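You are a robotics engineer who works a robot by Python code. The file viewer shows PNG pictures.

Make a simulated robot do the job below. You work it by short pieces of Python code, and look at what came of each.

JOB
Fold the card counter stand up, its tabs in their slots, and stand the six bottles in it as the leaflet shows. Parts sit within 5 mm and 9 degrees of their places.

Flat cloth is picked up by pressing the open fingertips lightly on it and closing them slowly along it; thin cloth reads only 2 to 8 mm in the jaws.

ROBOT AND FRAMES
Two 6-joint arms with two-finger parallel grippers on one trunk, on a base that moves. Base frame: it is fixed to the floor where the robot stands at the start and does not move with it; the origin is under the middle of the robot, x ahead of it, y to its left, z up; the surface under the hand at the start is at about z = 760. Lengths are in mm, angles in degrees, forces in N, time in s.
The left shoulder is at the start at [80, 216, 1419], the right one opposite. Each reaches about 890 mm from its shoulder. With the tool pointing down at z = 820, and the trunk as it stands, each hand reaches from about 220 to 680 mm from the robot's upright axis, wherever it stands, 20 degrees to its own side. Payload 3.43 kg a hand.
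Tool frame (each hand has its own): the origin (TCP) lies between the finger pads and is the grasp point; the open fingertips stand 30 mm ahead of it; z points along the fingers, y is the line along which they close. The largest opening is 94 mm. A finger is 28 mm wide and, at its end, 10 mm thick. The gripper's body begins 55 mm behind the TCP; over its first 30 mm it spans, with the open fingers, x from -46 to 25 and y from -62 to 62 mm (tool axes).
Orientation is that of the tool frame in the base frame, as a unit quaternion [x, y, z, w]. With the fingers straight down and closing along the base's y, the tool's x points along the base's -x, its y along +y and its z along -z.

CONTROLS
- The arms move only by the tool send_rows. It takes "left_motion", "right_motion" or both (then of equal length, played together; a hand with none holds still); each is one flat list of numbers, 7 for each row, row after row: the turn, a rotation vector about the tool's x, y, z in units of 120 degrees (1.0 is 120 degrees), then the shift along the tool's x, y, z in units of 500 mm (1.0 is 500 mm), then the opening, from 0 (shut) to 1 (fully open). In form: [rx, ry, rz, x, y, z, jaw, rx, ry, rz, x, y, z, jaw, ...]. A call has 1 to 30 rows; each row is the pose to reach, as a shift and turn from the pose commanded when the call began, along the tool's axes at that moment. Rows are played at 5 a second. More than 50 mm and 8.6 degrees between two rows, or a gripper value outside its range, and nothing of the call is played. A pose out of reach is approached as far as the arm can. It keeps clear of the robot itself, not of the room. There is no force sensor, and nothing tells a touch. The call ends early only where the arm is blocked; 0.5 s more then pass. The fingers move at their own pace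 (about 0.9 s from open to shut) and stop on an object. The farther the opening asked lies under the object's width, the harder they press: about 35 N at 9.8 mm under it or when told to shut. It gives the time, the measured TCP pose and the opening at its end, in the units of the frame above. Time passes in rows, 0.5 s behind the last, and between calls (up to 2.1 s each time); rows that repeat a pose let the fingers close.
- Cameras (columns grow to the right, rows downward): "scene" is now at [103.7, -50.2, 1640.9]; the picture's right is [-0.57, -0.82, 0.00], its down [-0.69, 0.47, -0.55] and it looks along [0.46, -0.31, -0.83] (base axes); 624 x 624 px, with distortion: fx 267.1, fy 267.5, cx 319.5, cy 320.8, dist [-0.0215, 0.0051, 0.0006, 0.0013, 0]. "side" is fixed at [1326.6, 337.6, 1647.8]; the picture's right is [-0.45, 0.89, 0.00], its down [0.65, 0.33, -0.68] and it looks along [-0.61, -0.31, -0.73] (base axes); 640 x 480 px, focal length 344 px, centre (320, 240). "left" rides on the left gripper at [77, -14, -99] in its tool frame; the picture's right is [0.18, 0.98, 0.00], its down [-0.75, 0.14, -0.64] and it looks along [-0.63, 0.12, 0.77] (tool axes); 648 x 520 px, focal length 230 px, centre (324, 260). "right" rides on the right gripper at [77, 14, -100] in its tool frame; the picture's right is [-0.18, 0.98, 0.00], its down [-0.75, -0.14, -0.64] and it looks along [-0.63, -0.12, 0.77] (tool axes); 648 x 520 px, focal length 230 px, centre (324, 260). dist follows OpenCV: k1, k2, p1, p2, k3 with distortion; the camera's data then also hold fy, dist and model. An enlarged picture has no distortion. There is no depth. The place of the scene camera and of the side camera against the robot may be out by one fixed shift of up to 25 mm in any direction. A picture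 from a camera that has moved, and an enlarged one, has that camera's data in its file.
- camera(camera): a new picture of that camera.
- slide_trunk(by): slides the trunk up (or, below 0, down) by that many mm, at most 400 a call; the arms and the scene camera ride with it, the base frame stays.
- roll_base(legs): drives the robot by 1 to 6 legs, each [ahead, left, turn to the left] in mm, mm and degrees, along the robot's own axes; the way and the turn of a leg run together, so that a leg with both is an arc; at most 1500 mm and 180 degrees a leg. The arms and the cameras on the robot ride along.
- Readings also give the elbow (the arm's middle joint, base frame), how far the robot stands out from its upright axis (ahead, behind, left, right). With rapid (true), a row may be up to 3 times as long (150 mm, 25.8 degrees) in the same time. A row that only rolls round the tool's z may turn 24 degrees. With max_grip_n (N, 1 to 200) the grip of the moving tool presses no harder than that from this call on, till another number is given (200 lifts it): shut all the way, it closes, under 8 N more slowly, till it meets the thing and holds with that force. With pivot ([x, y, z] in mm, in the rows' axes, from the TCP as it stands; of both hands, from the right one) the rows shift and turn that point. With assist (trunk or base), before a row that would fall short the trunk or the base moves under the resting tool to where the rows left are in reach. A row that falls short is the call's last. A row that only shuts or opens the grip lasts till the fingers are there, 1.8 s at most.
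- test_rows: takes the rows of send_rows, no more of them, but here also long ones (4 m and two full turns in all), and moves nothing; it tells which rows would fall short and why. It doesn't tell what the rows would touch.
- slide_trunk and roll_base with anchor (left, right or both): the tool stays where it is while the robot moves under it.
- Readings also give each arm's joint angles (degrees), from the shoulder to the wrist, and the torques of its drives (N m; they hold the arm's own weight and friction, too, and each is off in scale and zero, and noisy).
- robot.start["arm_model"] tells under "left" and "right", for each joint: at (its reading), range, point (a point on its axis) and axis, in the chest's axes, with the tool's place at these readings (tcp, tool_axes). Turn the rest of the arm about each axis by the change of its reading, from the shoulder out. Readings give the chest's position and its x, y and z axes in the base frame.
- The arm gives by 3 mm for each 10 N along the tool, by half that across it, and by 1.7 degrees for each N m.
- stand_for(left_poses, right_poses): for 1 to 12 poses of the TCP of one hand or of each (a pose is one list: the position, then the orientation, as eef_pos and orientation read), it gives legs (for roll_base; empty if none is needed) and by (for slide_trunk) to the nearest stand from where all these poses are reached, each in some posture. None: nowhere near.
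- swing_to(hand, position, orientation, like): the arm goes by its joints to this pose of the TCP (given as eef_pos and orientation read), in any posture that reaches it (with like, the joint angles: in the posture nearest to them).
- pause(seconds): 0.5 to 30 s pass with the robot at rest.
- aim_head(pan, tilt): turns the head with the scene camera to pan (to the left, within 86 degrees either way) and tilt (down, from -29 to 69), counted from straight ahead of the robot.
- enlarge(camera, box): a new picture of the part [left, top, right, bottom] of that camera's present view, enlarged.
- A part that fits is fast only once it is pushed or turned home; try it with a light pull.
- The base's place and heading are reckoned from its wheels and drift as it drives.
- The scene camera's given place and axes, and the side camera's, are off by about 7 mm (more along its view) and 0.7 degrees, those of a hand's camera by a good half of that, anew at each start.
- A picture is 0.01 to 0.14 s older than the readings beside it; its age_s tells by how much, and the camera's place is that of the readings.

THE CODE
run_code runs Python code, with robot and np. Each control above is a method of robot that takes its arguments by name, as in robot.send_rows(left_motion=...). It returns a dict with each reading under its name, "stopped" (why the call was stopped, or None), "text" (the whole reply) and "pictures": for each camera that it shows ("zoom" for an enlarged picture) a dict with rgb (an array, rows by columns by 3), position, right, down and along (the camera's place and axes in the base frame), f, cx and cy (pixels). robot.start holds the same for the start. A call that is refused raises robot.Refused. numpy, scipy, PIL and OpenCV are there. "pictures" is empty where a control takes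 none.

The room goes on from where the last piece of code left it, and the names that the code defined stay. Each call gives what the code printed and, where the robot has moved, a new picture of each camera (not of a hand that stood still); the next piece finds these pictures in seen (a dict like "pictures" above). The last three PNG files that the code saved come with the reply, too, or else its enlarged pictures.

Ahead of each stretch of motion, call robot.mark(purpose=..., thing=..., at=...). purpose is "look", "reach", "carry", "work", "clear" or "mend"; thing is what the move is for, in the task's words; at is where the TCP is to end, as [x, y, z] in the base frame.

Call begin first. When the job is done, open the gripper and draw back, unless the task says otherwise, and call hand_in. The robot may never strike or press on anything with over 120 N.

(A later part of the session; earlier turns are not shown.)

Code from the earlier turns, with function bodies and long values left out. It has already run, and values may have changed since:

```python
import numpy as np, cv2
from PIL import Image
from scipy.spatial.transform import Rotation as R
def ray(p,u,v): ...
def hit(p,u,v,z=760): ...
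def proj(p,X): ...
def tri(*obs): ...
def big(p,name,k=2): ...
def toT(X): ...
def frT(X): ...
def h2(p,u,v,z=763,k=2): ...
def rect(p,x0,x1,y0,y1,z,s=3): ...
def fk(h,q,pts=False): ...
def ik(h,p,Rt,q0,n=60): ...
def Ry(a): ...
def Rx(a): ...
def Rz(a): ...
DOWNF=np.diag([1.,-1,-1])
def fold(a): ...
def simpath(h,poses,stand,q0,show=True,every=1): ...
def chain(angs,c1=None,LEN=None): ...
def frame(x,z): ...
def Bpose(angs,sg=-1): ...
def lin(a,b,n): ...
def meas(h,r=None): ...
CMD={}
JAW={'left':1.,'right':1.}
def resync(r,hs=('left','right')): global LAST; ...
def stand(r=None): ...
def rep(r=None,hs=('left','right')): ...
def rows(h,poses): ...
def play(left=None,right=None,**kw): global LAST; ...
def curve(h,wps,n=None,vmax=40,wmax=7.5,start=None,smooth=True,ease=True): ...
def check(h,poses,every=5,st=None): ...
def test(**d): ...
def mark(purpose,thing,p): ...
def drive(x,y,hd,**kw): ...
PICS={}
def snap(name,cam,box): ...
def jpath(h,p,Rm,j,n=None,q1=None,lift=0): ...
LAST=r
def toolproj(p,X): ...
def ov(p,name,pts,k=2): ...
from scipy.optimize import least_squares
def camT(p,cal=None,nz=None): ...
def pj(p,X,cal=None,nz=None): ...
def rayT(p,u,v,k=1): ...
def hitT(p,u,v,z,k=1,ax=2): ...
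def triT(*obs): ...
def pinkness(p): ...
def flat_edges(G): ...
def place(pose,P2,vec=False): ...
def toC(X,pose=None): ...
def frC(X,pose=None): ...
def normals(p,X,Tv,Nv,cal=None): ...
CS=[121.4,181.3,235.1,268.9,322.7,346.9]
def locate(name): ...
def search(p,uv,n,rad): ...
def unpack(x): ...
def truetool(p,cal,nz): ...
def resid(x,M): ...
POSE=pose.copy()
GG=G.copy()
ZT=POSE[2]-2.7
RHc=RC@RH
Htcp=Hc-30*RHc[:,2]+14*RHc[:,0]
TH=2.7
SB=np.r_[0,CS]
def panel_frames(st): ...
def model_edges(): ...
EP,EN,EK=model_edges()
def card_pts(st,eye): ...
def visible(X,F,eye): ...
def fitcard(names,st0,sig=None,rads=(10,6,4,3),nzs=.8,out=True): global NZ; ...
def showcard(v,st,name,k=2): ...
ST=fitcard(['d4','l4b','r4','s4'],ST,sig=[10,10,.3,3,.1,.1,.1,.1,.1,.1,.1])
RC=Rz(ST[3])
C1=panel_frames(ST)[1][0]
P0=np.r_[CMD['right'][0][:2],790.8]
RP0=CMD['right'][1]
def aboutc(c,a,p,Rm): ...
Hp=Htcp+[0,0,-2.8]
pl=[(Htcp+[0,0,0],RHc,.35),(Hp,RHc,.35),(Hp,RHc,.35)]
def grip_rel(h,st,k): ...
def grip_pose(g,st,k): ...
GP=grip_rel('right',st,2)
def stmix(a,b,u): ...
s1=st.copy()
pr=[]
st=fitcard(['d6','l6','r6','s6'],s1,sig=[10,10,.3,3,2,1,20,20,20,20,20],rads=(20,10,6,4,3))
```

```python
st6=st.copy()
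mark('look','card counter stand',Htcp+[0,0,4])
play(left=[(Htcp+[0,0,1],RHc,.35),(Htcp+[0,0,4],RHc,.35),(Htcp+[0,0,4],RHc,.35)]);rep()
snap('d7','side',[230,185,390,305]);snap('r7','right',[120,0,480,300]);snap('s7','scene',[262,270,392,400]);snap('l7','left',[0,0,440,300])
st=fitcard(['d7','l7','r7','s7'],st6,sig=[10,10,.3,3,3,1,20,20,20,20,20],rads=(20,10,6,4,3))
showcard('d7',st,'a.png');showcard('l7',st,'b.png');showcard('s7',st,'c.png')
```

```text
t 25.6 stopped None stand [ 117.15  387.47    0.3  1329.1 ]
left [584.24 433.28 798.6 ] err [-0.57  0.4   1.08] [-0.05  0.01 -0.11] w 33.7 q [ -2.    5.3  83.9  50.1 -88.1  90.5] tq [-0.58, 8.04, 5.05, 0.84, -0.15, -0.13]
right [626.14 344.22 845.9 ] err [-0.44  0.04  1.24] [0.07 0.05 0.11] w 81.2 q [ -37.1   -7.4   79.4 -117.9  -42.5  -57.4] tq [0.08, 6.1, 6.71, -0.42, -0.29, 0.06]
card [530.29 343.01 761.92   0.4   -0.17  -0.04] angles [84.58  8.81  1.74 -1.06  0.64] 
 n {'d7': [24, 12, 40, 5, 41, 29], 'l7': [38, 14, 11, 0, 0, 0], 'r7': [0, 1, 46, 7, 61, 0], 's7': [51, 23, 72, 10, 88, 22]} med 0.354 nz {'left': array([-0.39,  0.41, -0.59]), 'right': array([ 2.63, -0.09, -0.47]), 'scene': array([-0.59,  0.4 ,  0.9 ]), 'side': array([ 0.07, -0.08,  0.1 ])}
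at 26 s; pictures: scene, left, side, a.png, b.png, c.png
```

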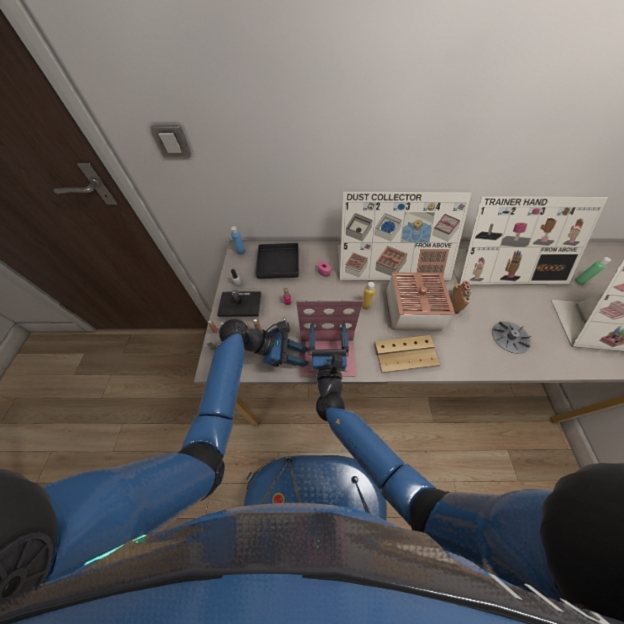

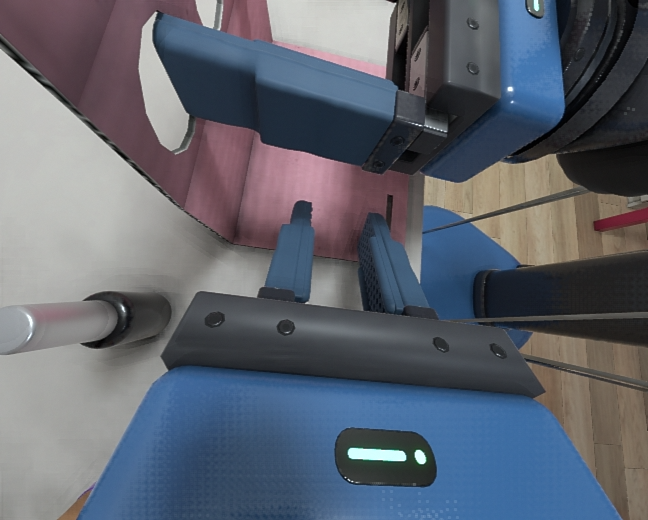

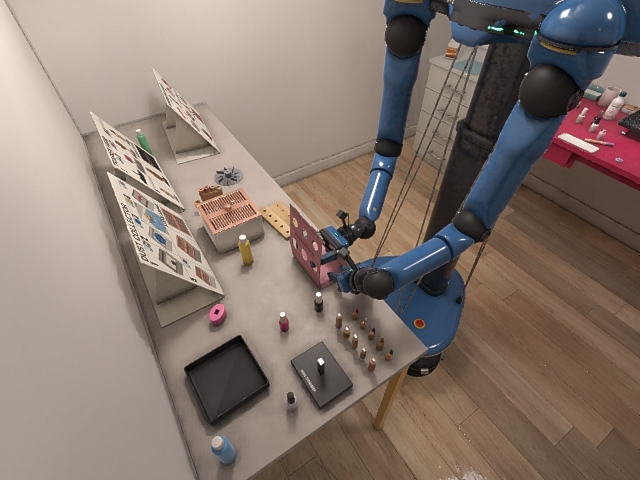

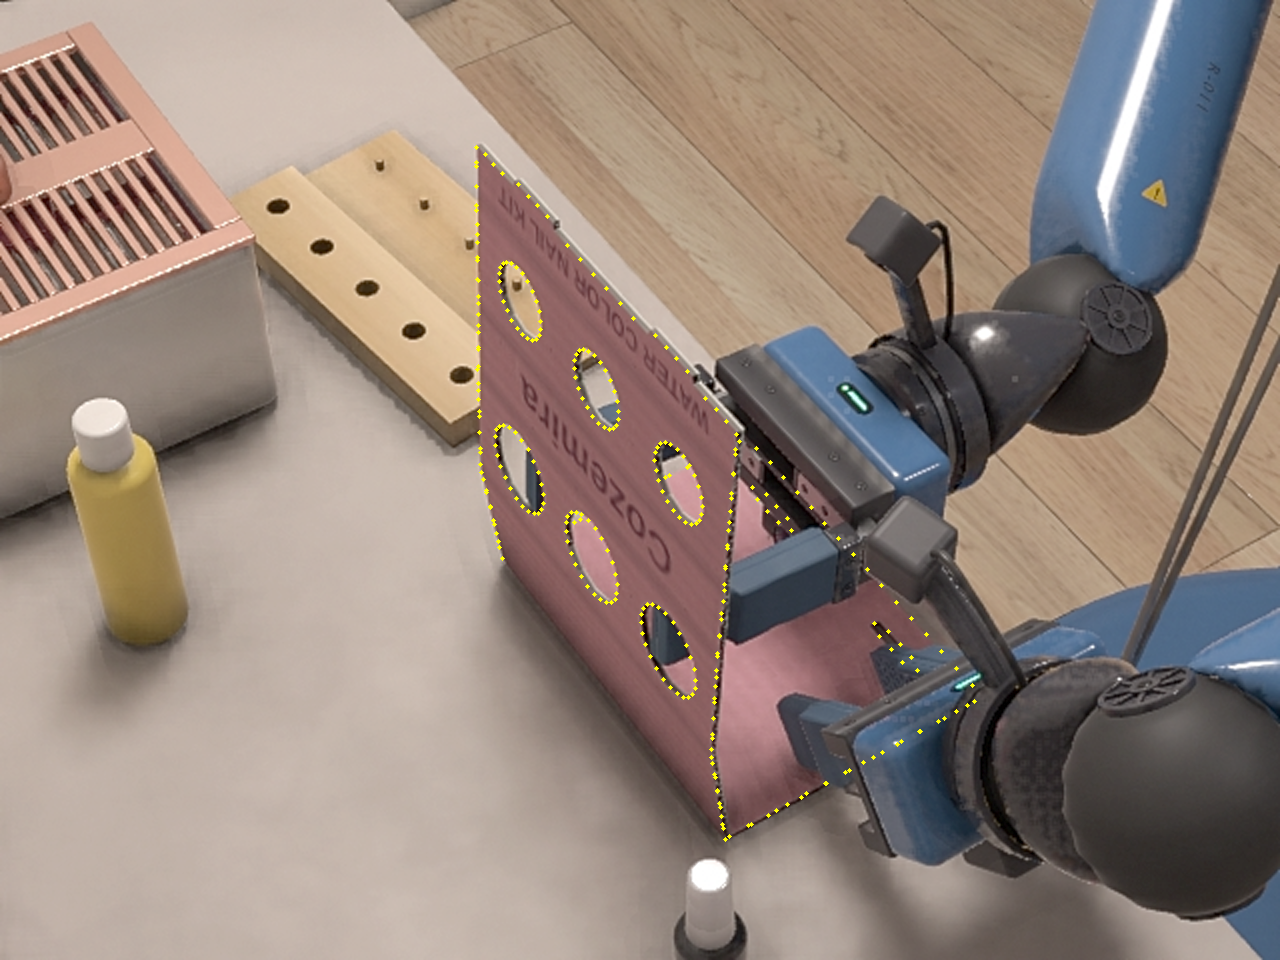

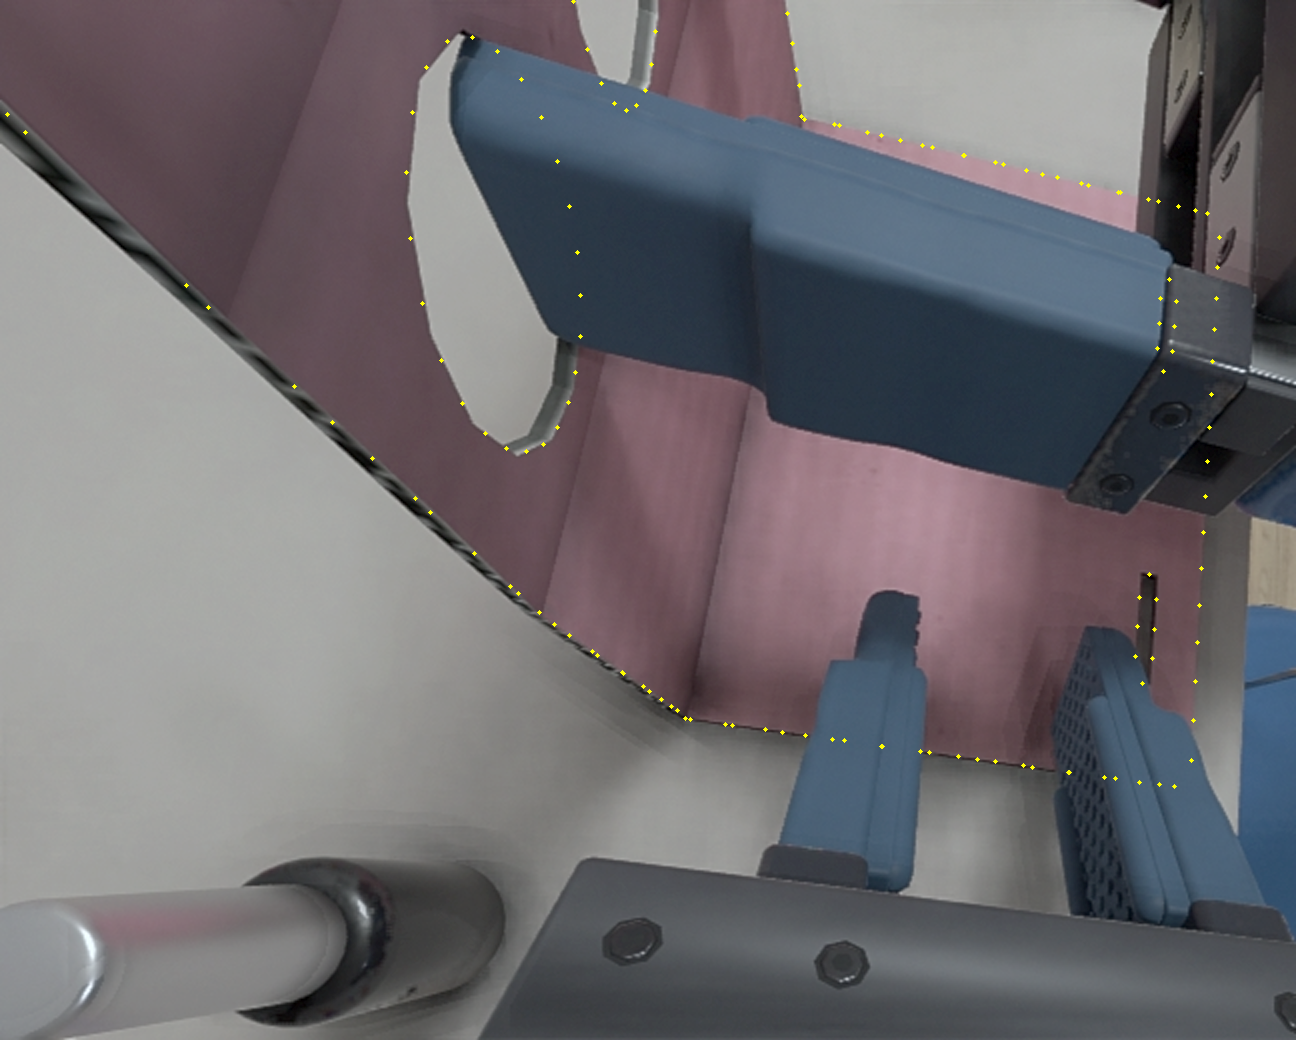

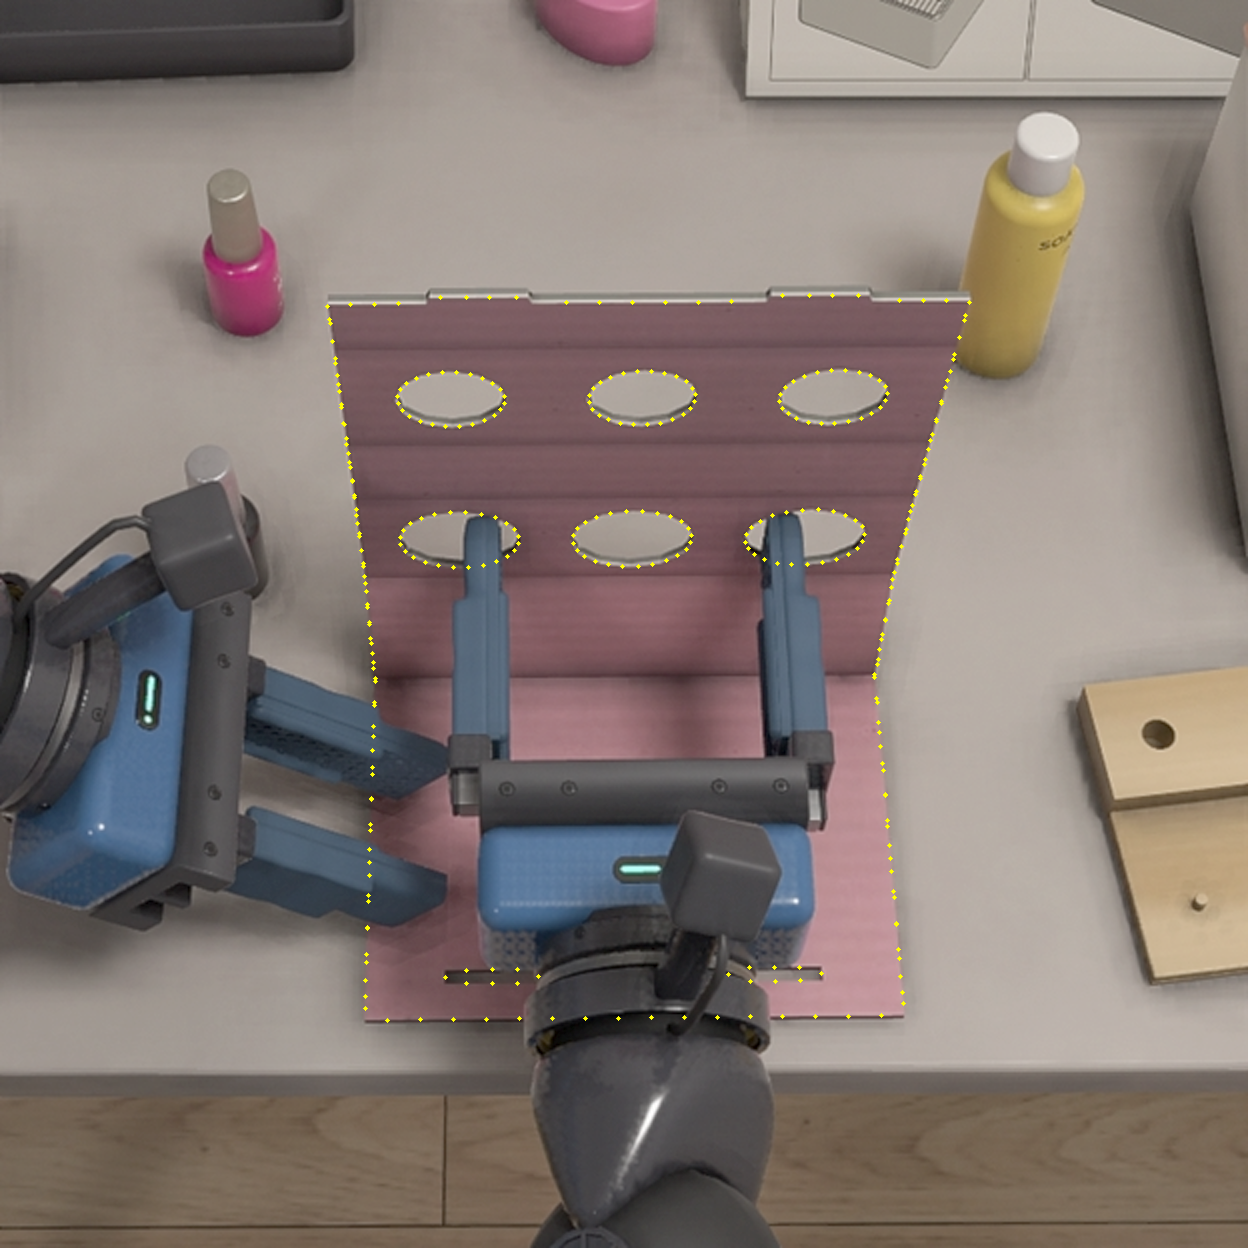

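```python
st7=st.copy()
mark('work','card counter stand',CMD['right'][0])
Hp=Htcp+[0,0,-3.5]
p_,R_=CMD['right']
play(left=[(Htcp+[0,0,0],RHc,.35),(Hp,RHc,.35)]+[(Hp,RHc,.35)]*2,right=[(p_,R_,0),(p_,R_,0),(p_,R_,1),(p_,R_,1)]);rep()
snap('d8','side',[230,185,390,305]);snap('r8','right',[120,0,480,300]);snap('s8','scene',[262,270,392,400]);snap('l8','left',[0,0,440,300])
st=fitcard(['d8','l8','r8','s8'],st7,sig=[10,10,.3,3,3,1,20,20,20,20,20],rads=(20,10,6,4,3))
showcard('d8',st,'a.png',1)
```

```text
t 26.9 stopped None stand [ 116.53  387.34    0.3  1329.6 ]
left [584.53 431.59 792.2 ] err [-0.28 -1.28  2.18] [-0.38 -0.15 -0.25] w 33.7 q [ -2.    5.5  82.4  50.4 -87.2  89.4] tq [-0.4, 4.88, 2.93, -0.38, -0.04, -0.18]
right [624.91 343.73 844.9 ] err [-1.66 -0.45  0.24] [ 0.08  0.05 -0.05] w 93.9 q [ -37.1   -7.3   79.  -118.1  -42.6  -57.1] tq [0.28, 6.4, 8.16, -0.68, -0.6, -0.06]
card [532.32 344.61 761.92   3.15   1.86   2.07] angles [ 72.49  36.25  -3.96 -32.74  -0.26] 
 n {'d8': [13, 0, 9, 0, 12, 14], 'l8': [42, 9, 0, 2, 0, 0], 'r8': [0, 0, 19, 2, 4, 0], 's8': [51, 20, 11, 7, 25, 5]} med 0.522 nz {'left': array([-0.05, -0.32,  4.5 ]), 'right': array([ 0.14,  5.22, -0.58]), 'scene': array([0.03, 0.02, 0.56]), 'side': array([-0.02,  0.02, -0.01])}
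at 27 s; pictures: scene, right, left, side, a.png
```

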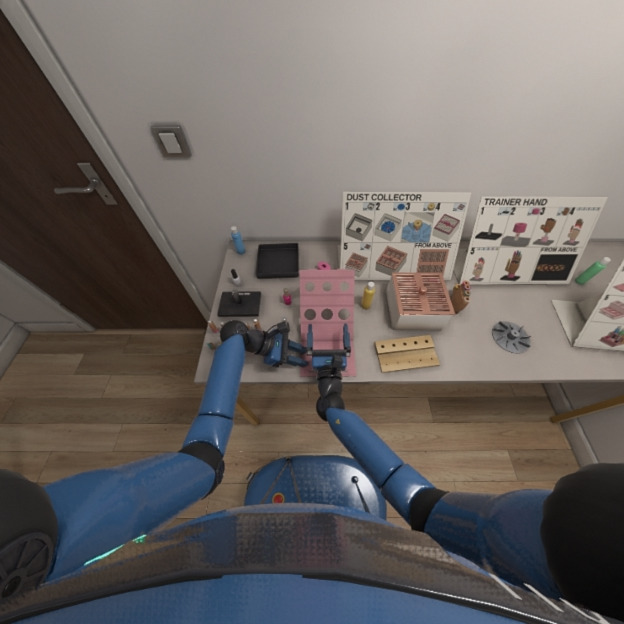

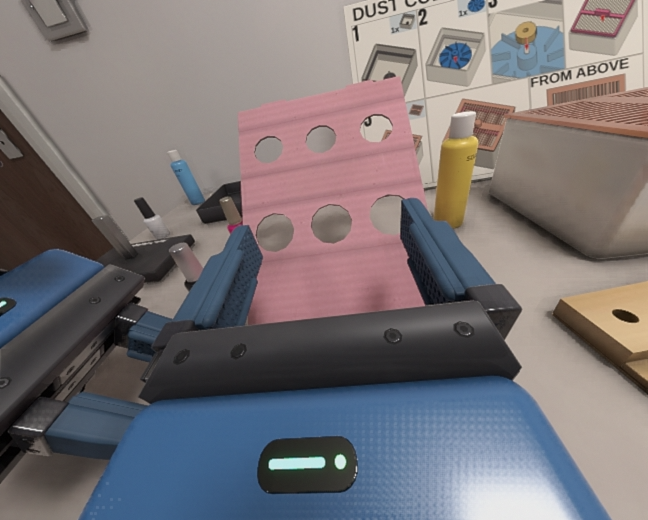

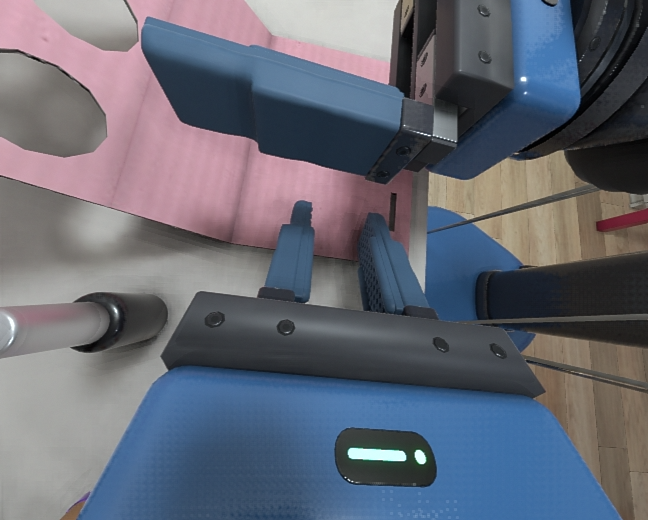

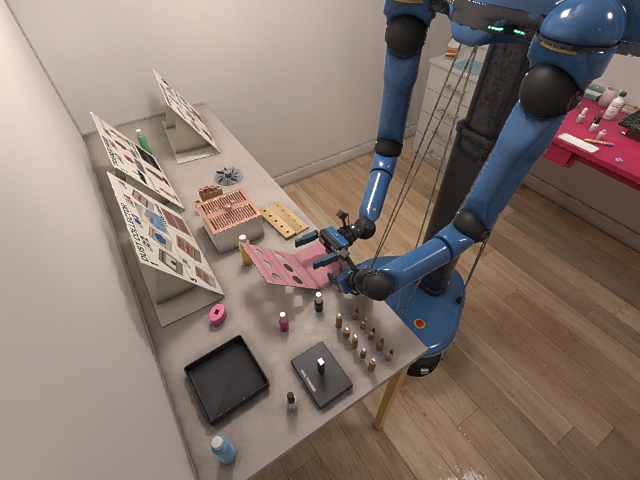

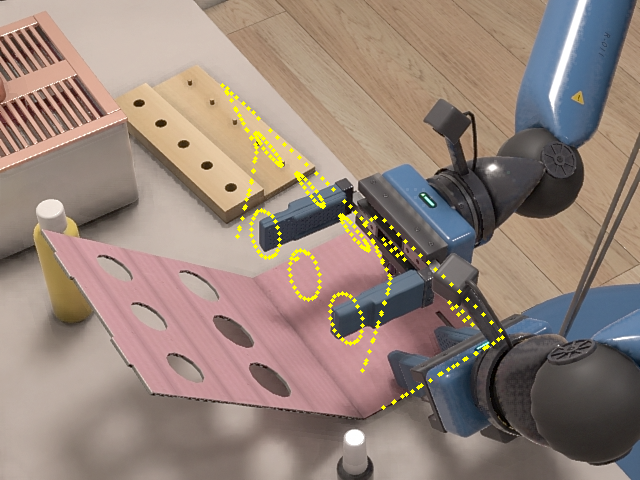

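```python
s0=st7.copy();s0[6:]=[43,2,0,0,0];s0[4:6]=0
snap('s8b','scene',[262,255,392,385])
st=fitcard(['d8','l8','r8','s8b'],s0,sig=[3,3,.3,1,1,1,20,5,3,3,3],rads=(25,14,10,6,4,3))
showcard('d8',st,'a.png',2);st8=st.copy()
HO=np.zeros(5)
def panel_frames(st):
    Rb=Rz(st[3])@Ry(-st[4])@Rx(st[5]);o=np.array(st[:3],float);F=[(o,Rb)]
    for i in range(5):
        hz=np.array([0,0,HO[i]]);o=o+Rb@(np.array([SB[i+1]-SB[i],0,0])+hz);Rb=Rb@fold(st[6+i]);o=o-Rb@hz;F.append((o,Rb))
    return F
for ho in(-1.35,0,.7,1.35,2):
    HO[:]=ho;print(ho);fitcard(['d7','l7','r7','s7'],st7,sig=[10,10,.3,3,3,1,20,20,20,20,20],rads=(4,3))
HO[:]=0
```

```text
card [530.23 342.64 761.92   0.42  -0.11  -0.04] angles [44.59 -0.35 -0.08 -0.04  0.48] 
 n {'d8': [40, 24, 92, 14, 93, 29], 'l8': [40, 16, 31, 0, 0, 0], 'r8': [0, 0, 70, 14, 91, 30], 's8b': [51, 24, 92, 14, 94, 26]} med 0.037 nz {'left': array([-0.34,  0.31, -0.7 ]), 'right': array([ 0.67,  0.98, -0.15]), 'scene': array([-0.15, -0.02,  0.05]), 'side': array([ 0.01, -0.1 ,  0.08])}
-1.35
card [530.57 343.45 761.97   0.45   0.53   0.06] angles [82.71 10.04  1.81 -1.26  0.89] 
 n {'d7': [24, 12, 40, 6, 43, 29], 'l7': [37, 12, 13, 0, 0, 0], 'r7': [0, 1, 46, 7, 62, 0], 's7': [51, 22, 73, 10, 88, 21]} med 0.304 nz {'left': array([-0.21,  1.05, -0.51]), 'right': array([ 2.75,  0.  , -0.55]), 'scene': array([-1.03,  0.18,  0.54]), 'side': array([ 0.05, -0.09,  0.01])}
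0
card [530.29 343.01 761.88   0.42  -0.15  -0.04] angles [84.59  8.76  1.86 -1.25  0.86] 
 n {'d7': [24, 12, 43, 5, 43, 29], 'l7': [38, 14, 10, 0, 0, 0], 'r7': [0, 1, 46, 7, 61, 0], 's7': [51, 23, 73, 10, 88, 22]} med 0.275 nz {'left': array([-0.4 ,  0.45, -0.61]), 'right': array([ 2.64, -0.11, -0.5 ]), 'scene': array([-0.59,  0.4 ,  0.93]), 'side': array([ 0.07, -0.08,  0.1 ])}
0.7
card [530.17 342.95 761.84   0.38  -0.5   -0.08] angles [85.54  8.17  1.86 -1.31  0.88] 
 n {'d7': [25, 12, 43, 5, 43, 29], 'l7': [38, 14, 10, 0, 0, 0], 'r7': [0, 1, 45, 7, 61, 0], 's7': [52, 23, 72, 10, 88, 22]} med 0.326 nz {'left': array([-0.42,  0.17, -0.51]), 'right': array([ 2.56, -0.13, -0.43]), 'scene': array([-0.44,  0.6 ,  1.1 ]), 'side': array([ 0.06, -0.06,  0.15])}
1.35
card [530.13 343.01 761.81   0.37  -0.81  -0.09] angles [86.47  7.5   1.97 -1.37  0.85] 
 n {'d7': [25, 12, 43, 5, 42, 29], 'l7': [38, 14, 11, 0, 0, 0], 'r7': [0, 1, 46, 7, 62, 0], 's7': [52, 23, 72, 10, 88, 21]} med 0.324 nz {'left': array([-0.55, -0.1 , -0.29]), 'right': array([ 2.54, -0.01, -0.38]), 'scene': array([-0.36,  0.58,  1.25]), 'side': array([ 0.07, -0.04,  0.17])}
2
card [530.16 343.03 761.81   0.37  -1.18  -0.1 ] angles [87.48  6.84  1.95 -1.3   0.8 ] 
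 n {'d7': [25, 12, 44, 5, 42, 29], 'l7': [37, 13, 10, 0, 0, 0], 'r7': [0, 1, 45, 7, 61, 0], 's7': [51, 23, 71, 11, 87, 22]} med 0.308 nz {'left': array([-0.75, -0.33, -0.19]), 'right': array([ 2.6 ,  0.04, -0.41]), 'scene': array([-0.31,  0.62,  1.18]), 'side': array([ 0.07, -0.02,  0.15])}
at 27 s; pictures: a.png
```

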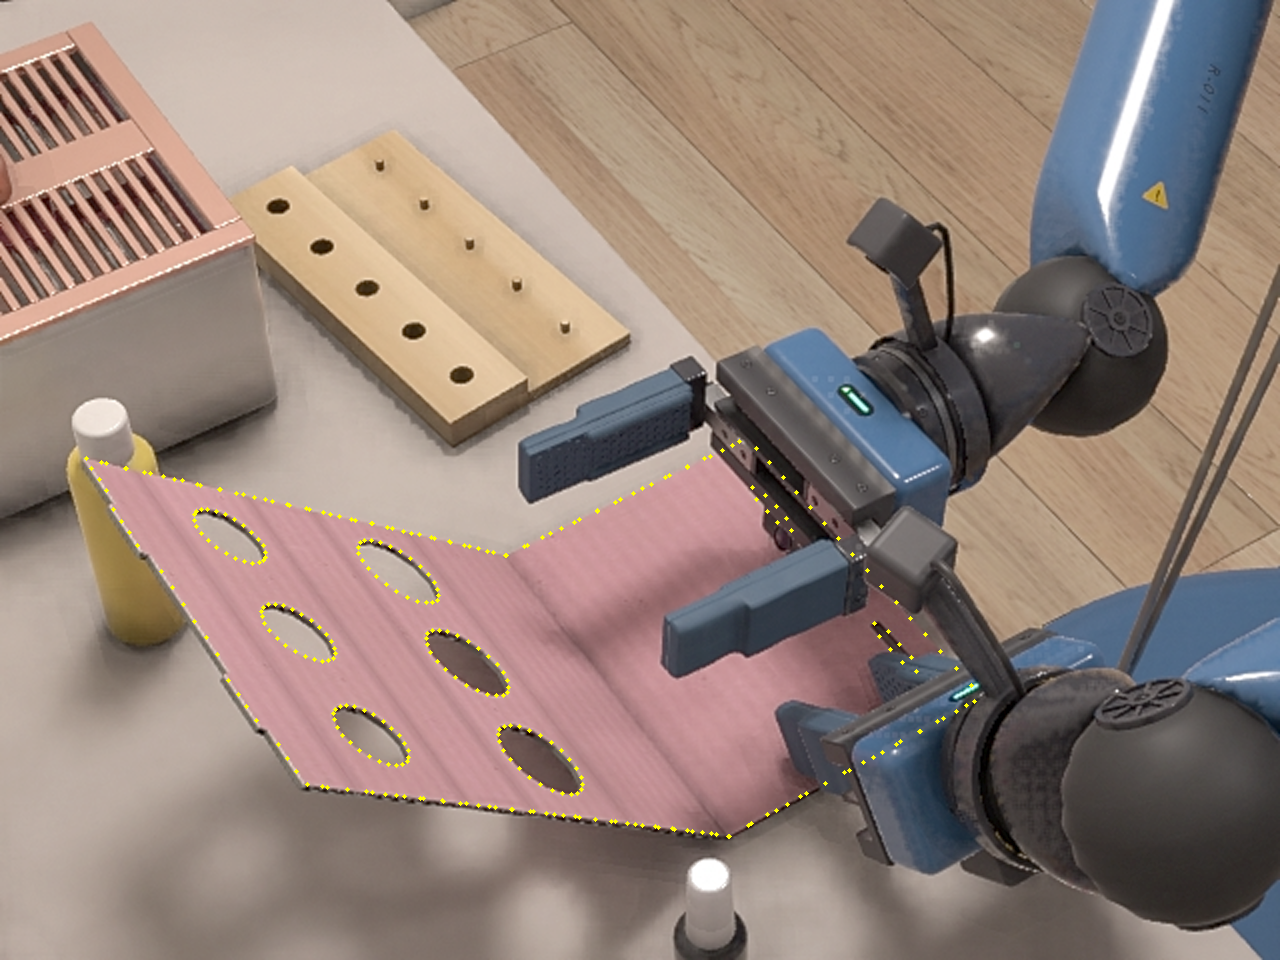

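```python
snap('dL','side',[260,280,440,415]);snap('dR','side',[170,170,330,290]);snap('sL','scene',[195,215,325,345]);snap('sR','scene',[350,260,480,390])
OB={'black':('c',691,481,14.5,75),'pink':('c',806,481,14.5,75),'yellow':('c',796,203,18,128),'white':('c',890,665,14.5,75),'blue':('c',1055,690,18,128),
 'nails':('b',598,628,540,725,32),'fingers':('b',658,686,540,725,56),'tbase':('b',737,840,575,720,16),'post':('c',790,650,10,72),
 'dust':('b',695,862,-50,128,112),'wood':('b',538,658,-20,186,22),'tray':('b',910,1085,430,615,36),'cuff':('c',960,352,34,35),'table':('b',512,1110,-1000,752,0)}
def obedges(o):
    if o[0]=='c':
        a=np.linspace(0,6.3,16);return np.concatenate([np.c_[o[1]+o[3]*np.cos(a),o[2]+o[3]*np.sin(a),np.full(16,ZT+z)] for z in(0,o[4])])
    return np.array([[x,y,ZT+z] for z in(0,o[5]) for x,y in [(x,y) for x in o[1:3] for y in np.linspace(o[3],o[4],12)]+[(x,y) for y in o[3:5] for x in np.linspace(o[1],o[2],8)]])
def ovob(v,name):
    p=PICS[v];ov(p,name,[np.clip(u,-1e4,1e4) for o in OB.values() for u in pj(p,obedges(o))])
ovob('dL','a.png');ovob('sL','b.png');ovob('dR','c.png')
```

```text
at 27 s; pictures: a.png, b.png, c.png
```

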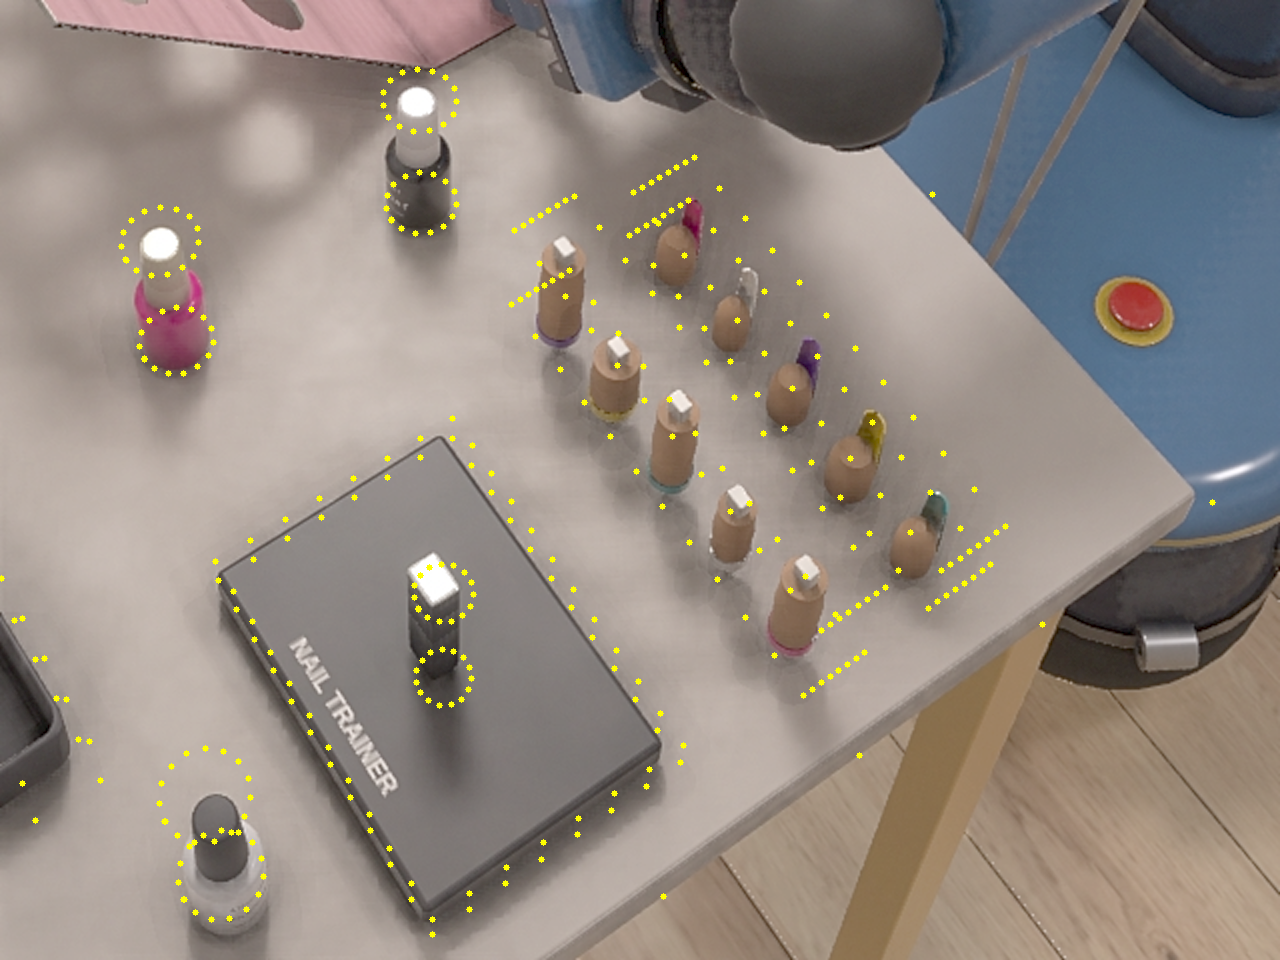

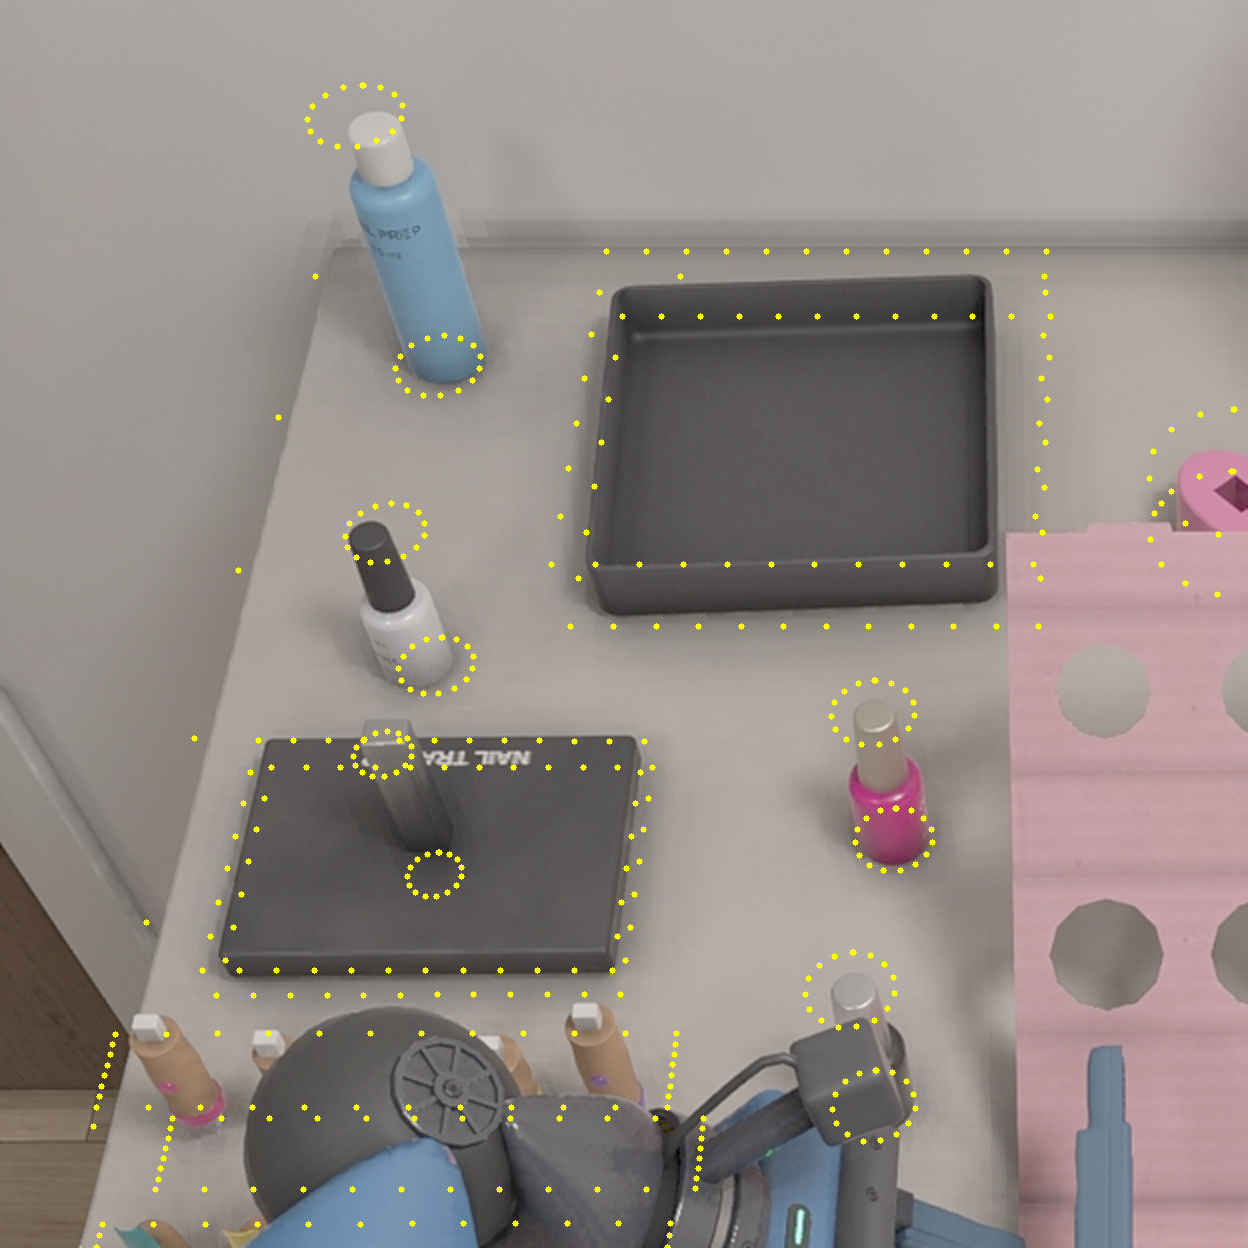

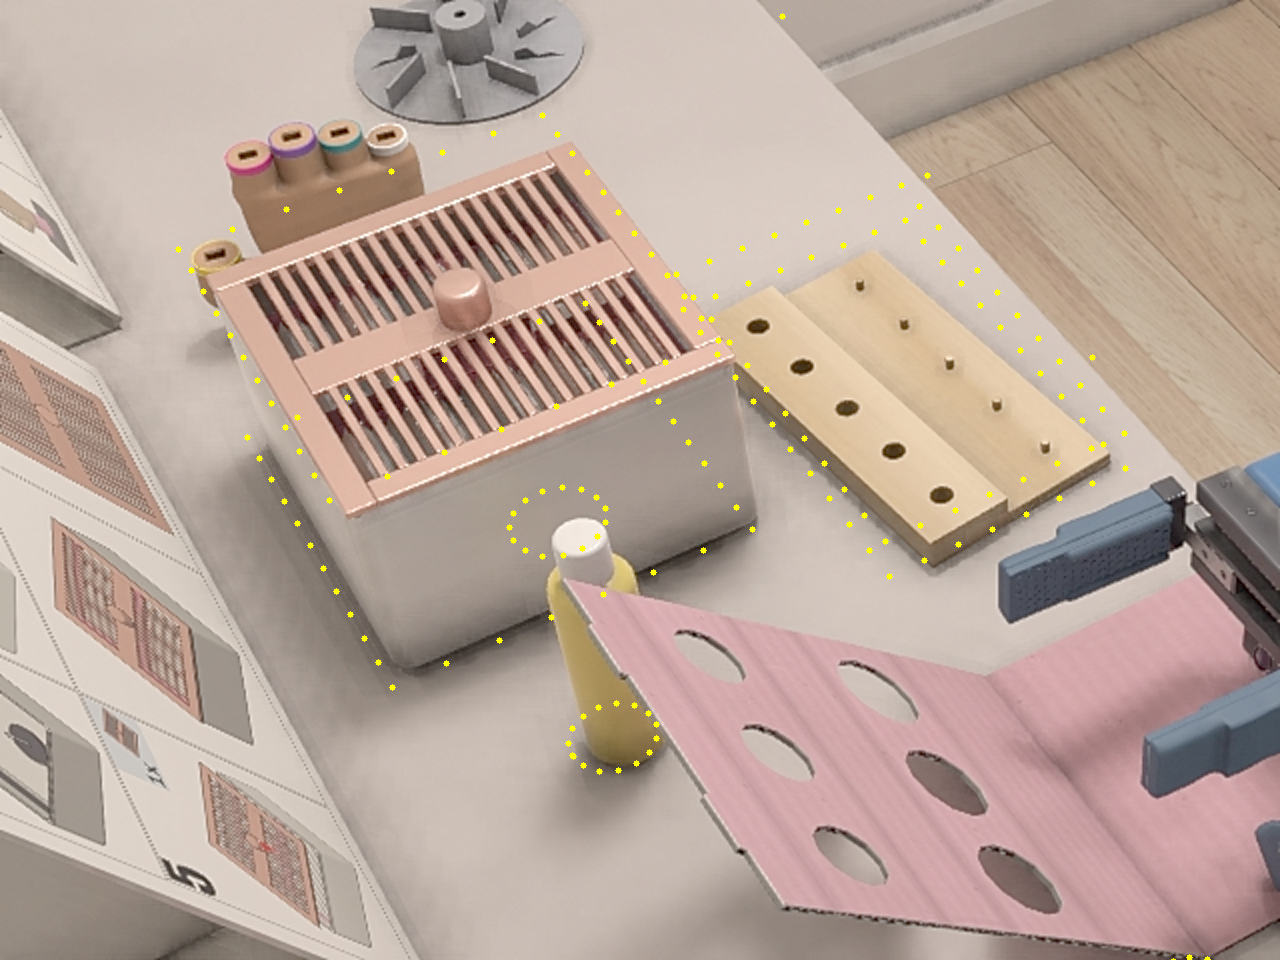

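```python
OB.update(nails=('b',598,630,548,718,37),dust=('b',680,862,-50,128,112),white=('c',889,672,14.5,72),blue=('c',1060,686,18,124),yellow=('c',793,202,18,124),table=('b',500,1110,-1000,745,0))
def sdbox(P,lo,hi):
    q=np.maximum(np.array(lo)-P,P-np.array(hi));return np.linalg.norm(np.maximum(q,0),axis=1)+np.minimum(q.max(1),0)
def sdob(P,o):
    if o[0]=='b': return sdbox(P,(o[1],o[3],ZT-30),(o[2],o[4],ZT+o[5]))
    q=np.c_[np.hypot(P[:,0]-o[1],P[:,1]-o[2])-o[3],P[:,2]-ZT-o[4]];return np.linalg.norm(np.maximum(q,0),axis=1)+np.minimum(q.max(1),0)
def handboxes(h,w):
    B=[]
    for s in(-1,1):
        B.append(((-14,min(s*w/2,s*(w/2+11)),2),(14,max(s*w/2,s*(w/2+11)),30)))
        B.append(((-16,min(s*w/2,s*(w/2+17)),-55),(16,max(s*w/2,s*(w/2+17)),2)))
    cy=14 if h=='right' else -14
    return B+[((-25,-51,-105),(25,51,-55)),((-46,-21,-100),(-25,21,-58)),((66,cy-19,-128),(106,cy+19,-88)),((30,cy-14,-130),(70,cy+14,-108))]
def boxpts(lo,hi,st=9):
    g=[np.linspace(a,b,max(2,int((b-a)/st)+1)) for a,b in zip(lo,hi)];P=np.array(np.meshgrid(*g)).reshape(3,-1).T
    return P[((P==lo)|(P==hi)).any(1)]
ang=np.linspace(0,2*np.pi,20,endpoint=False)
WR=np.concatenate([np.c_[r_*np.cos(ang),r_*np.sin(ang),np.full(20,z)] for z,r_ in[(-105,38),(-125,40),(-150,40),(-180,42),(-205,48),(-229,42),(-246,24)]])
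def handpts(h,p,Rm,w,el=None):
    P=np.concatenate([boxpts(*b) for b in handboxes(h,w)]+[WR])@Rm.T+p
    if el is not None:
        wr=p-205*Rm[:,2];d=el-wr;u=np.cross(d,[.1,.2,1]);u/=np.linalg.norm(u);v=np.cross(d,u);v/=np.linalg.norm(v)
        P=np.concatenate([P]+[wr+d*t+50*(np.outer(np.cos(ang),u)+np.outer(np.sin(ang),v)) for t in np.linspace(0,1.1,12)])
    return P
def sdhand(P,h,p,Rm,w,el=None,fingers=True):
    L=(P-p)@Rm;d=np.min([sdbox(L,*b) for b in handboxes(h,w)[(0 if fingers else 4):]],0)
    d=np.minimum(d,np.hypot(np.hypot(L[:,0],L[:,1]),L[:,2]-np.clip(L[:,2],-205,-135))-45)
    if el is not None:
        wr=p-205*Rm[:,2];e=el-wr;t=np.clip((P-wr)@e/(e@e),0,1);d=np.minimum(d,np.linalg.norm(P-wr-np.outer(t,e),axis=1)-50)
    return d
def cardcloud(st,ks=range(6)):
    out=[]
    for k,(o,Rb) in enumerate(panel_frames(st)):
        if k not in ks:continue
        L=SB[k+1]-SB[k]+(3 if k==5 else 0);s_,y=np.meshgrid(np.linspace(0,L,int(L/3)+1),np.linspace(-84.7,84.7,25));out.append(o+np.c_[s_.ravel(),y.ravel(),0*y.ravel()]@Rb.T)
    return np.concatenate(out)
def audit(left=None,right=None,cards=None,st=None,q0=None,every=3,skip=(),held={}):
    st=stand() if st is None else st;d={'left':left,'right':right};n=max(len(v) for v in d.values() if v);O={};Q={}
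    for h in d:
        d[h]=list(d[h] or [(*CMD[h],JAW[h])]);d[h]+=[d[h][-1]]*(n-len(d[h]))
        O[h]=simpath(h,[(p,Rm) for p,Rm,j in d[h]],st,(q0 or {}).get(h,LAST[h+'_joint angles']),show=False);Q[h]=O[h][-1][0]
    for i in range(n):
        txt=f'{i:2d}';bad=False;A={h:(h,d[h][i][0],d[h][i][1],max(d[h][i][2]*94,held.get(h,0)),O[h][i][2]) for h in d}
        for h in d:
            P=handpts(*A[h]);m=min((sdob(P,o).min(),k) for k,o in OB.items() if k not in skip);q=O[h][i][0]
            txt+=f" | {h[0]} q{np.round(q[[0,1,3,4,5,6]]).astype(int).tolist()} e{O[h][i][1]:.0f} {m[1]} {m[0]:.0f}";bad|=O[h][i][1]>1 or m[0]<8
            if cards is not None:
                c=cards[min(i,len(cards)-1)];dd=[(sdhand(cardcloud(c,[k]),*A[h]).min()-1.35,k) for k in range(6)];txt+=' card '+','.join(f'{k}:{x:.0f}' for x,k in sorted(dd)[:2])
        hh=sdhand(handpts(*A['left']),*A['right']).min();txt+=f' | hh {hh:.0f}';bad|=hh<15
        if cards is not None:
            m=min((sdob(cardcloud(c),o).min(),k) for k,o in OB.items() if k not in skip);txt+=f' c-{m[1]} {m[0]:.0f}'
        if bad or i%every==0 or i==n-1:print(txt+(' !!' if bad else ''))
    return Q
def st_from(k,o,Rb,angs):
    # state with panel k's frame at (o,Rb)
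    for i in range(k-1,-1,-1):
        Rb=Rb@fold(angs[i]).T;o=o-Rb@np.array([SB[i+1]-SB[i],0,0])
    yaw=np.degrees(np.arctan2(-Rb[0,1],Rb[1,1]));M=Rz(-yaw)@Rb
    pitch=np.degrees(np.arctan2(M[2,0],M[0,0]));M=Ry(pitch)@M
    return np.r_[o,yaw,pitch,np.degrees(np.arctan2(M[2,1],M[1,1])),angs]
def sidegrip(s,depth,pitch,camsign):
    z=np.array([np.sin(np.radians(pitch)),-np.cos(np.radians(pitch)),0]);Rg=frame([camsign,0,0],z)
    return np.array([s,84.7-depth,0])-30*z,Rg
GP_OUT=(np.array([GG[2]-SB[2],0,-30+7.]),frame([1,0,0],[0,0,1]))
GB=sidegrip(34,24,15,-1)
o1,R1=panel_frames(st8)[1]
tip=st_from(1,o1,Rz(st8[3]),[44.6,0,0,0,0]);print(tip)
def work(x,y,h,phi,angs,yaw=0): 
    Rb=Rz(yaw)@fold(phi);return st_from(2,np.array([x,y,ZT+h])-Rb@np.array([27,0,0]),Rb,angs)
for zc in(1330,1420):
  for yaw,phi in((0,180),(10,175)):
    print(zc,yaw,phi);cs=[work(580,320,200,phi,a,yaw) for a in([44.6,0,0,0,0],[50,60,0,0,0],[55,130,0,0,0],[130,62,0,0,0],[90,90,0,0,0])]
    audit([(*grip_pose(GB,c,0),0) for c in cs],[(*grip_pose(GP_OUT,c,2),.87) for c in cs],cs,st=(117,387,.3,zc),q0={'left':[5,10,0,80,90,-100,-120],'right':[-20,20,0,80,0,-100,20]},every=1)
audit([(*grip_pose(GB,tip,0),.3)],None,[tip])
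```

```text
[565.19 342.9  846.92   0.42 -44.6    0.    44.6    0.     0.     0.     0.  ]
1330 0 180
 0 | l q[0, 41, 20, 94, -105, -163] e65 pink -9 card 0:-1,1:73 | r q[-21, 20, 116, 0, -115, 21] e101 black 177 card 2:-4,3:12 | hh 130 c-yellow 34 !!
 1 | l q[0, 31, 8, 102, -98, -120] e0 table -15 card 0:-1,1:73 | r q[-21, 20, 116, 0, -115, 21] e101 black 177 card 2:-4,3:12 | hh 111 c-table 34 !!
 2 | l q[0, 124, 2, 64, -80, -172] e959 table 113 card 0:-1,5:18 | r q[-21, 20, 116, 0, -115, 21] e101 black 177 card 2:-4,1:4 | hh 74 c-wood 141 !!
 3 | l q[1, 124, 2, 105, -115, -172] e935 nails 111 card 0:-1,3:12 | r q[-21, 20, 116, 0, -115, 21] e101 black 177 card 2:-4,3:12 | hh 23 c-black 108 !!
 4 | l q[1, 124, 2, 84, -58, -172] e1061 table 89 card 0:-1,4:42 | r q[-21, 20, 116, 0, -115, 21] e101 black 177 card 2:-4,3:12 | hh 55 c-black 118 !!
1330 10 175
 0 | l q[3, 37, 20, 98, -99, -163] e28 black -10 card 0:-1,1:73 | r q[-20, 23, 112, 1, -115, 12] e122 black 180 card 2:-4,3:12 | hh 130 c-black 53 !!
 1 | l q[-1, 7, 50, 111, -84, -101] e0 table -15 card 0:-1,1:73 | r q[-20, 23, 112, 1, -115, 12] e122 black 180 card 2:-4,3:12 | hh 111 c-table 33 !!
 2 | l q[-9, -28, 116, 89, -56, 8] e0 table 131 card 0:-1,5:18 | r q[-20, 23, 112, 1, -115, 12] e122 black 180 card 2:-4,1:4 | hh 74 c-wood 142 !!
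 3 | l q[-4, -18, 109, 84, -62, 21] e0 table 119 card 0:-1,3:12 | r q[-20, 23, 112, 1, -115, 12] e122 black 180 card 2:-4,3:12 | hh 23 c-black 111 !!
 4 | l q[-6, -22, 106, 92, -59, -1] e0 table 95 card 0:-1,4:42 | r q[-20, 23, 112, 1, -115, 12] e122 black 180 card 2:-4,3:12 | hh 55 c-wood 128 !!
1420 0 180
 0 | l q[0, 36, 20, 92, -105, -164] e126 pink -9 card 0:-1,1:73 | r q[-21, 12, 106, 0, -115, 21] e14 black 177 card 2:-4,3:12 | hh 130 c-yellow 34 !!
 1 | l q[1, 22, 20, 104, -97, -117] e75 table -15 card 0:-1,1:73 | r q[-21, 12, 106, 0, -115, 21] e14 black 177 card 2:-4,3:12 | hh 111 c-table 34 !!
 2 | l q[1, -16, 88, 93, -77, -13] e0 table 113 card 0:-1,5:18 | r q[-21, 12, 106, 0, -115, 21] e14 black 177 card 2:-4,1:4 | hh 74 c-wood 141 !!
 3 | l q[1, -6, 81, 91, -76, -3] e0 nails 111 card 0:-1,3:12 | r q[-21, 12, 106, 0, -115, 21] e14 black 177 card 2:-4,3:12 | hh 23 c-black 108 !!
 4 | l q[1, -8, 76, 95, -77, -23] e0 table 89 card 0:-1,4:42 | r q[-21, 12, 106, 0, -115, 21] e14 black 177 card 2:-4,3:12 | hh 55 c-black 118 !!
1420 10 175
 0 | l q[3, 32, 20, 98, -99, -164] e93 fingers -12 card 0:-1,1:73 | r q[-20, 15, 102, 1, -115, 11] e33 black 180 card 2:-4,3:12 | hh 130 c-black 53 !!
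 1 | l q[0, 17, 20, 112, -90, -119] e43 table -15 card 0:-1,1:73 | r q[-20, 15, 102, 1, -115, 11] e33 black 180 card 2:-4,3:12 | hh 111 c-table 33 !!
 2 | l q[-9, -24, 96, 99, -57, -10] e0 table 131 card 0:-1,5:18 | r q[-20, 15, 102, 1, -115, 11] e33 black 180 card 2:-4,1:4 | hh 74 c-wood 142 !!
 3 | l q[-4, -14, 90, 93, -62, 3] e0 table 119 card 0:-1,3:12 | r q[-20, 15, 102, 1, -115, 11] e33 black 180 card 2:-4,3:12 | hh 23 c-black 111 !!
 4 | l q[-6, -17, 85, 101, -61, -19] e0 table 95 card 0:-1,4:42 | r q[-20, 15, 102, 1, -115, 11] e33 black 180 card 2:-4,3:12 | hh 55 c-wood 128 !!
 0 | l q[4, 2, 76, 81, -81, 33] e0 nails 16 card 0:13,1:74 | r q[-37, -7, 78, -119, -43, -57] e0 table 31 card 0:-8,1:69 | hh -8 c-table 1 !!
at 27 s; pictures: none, as the robot has not moved
```

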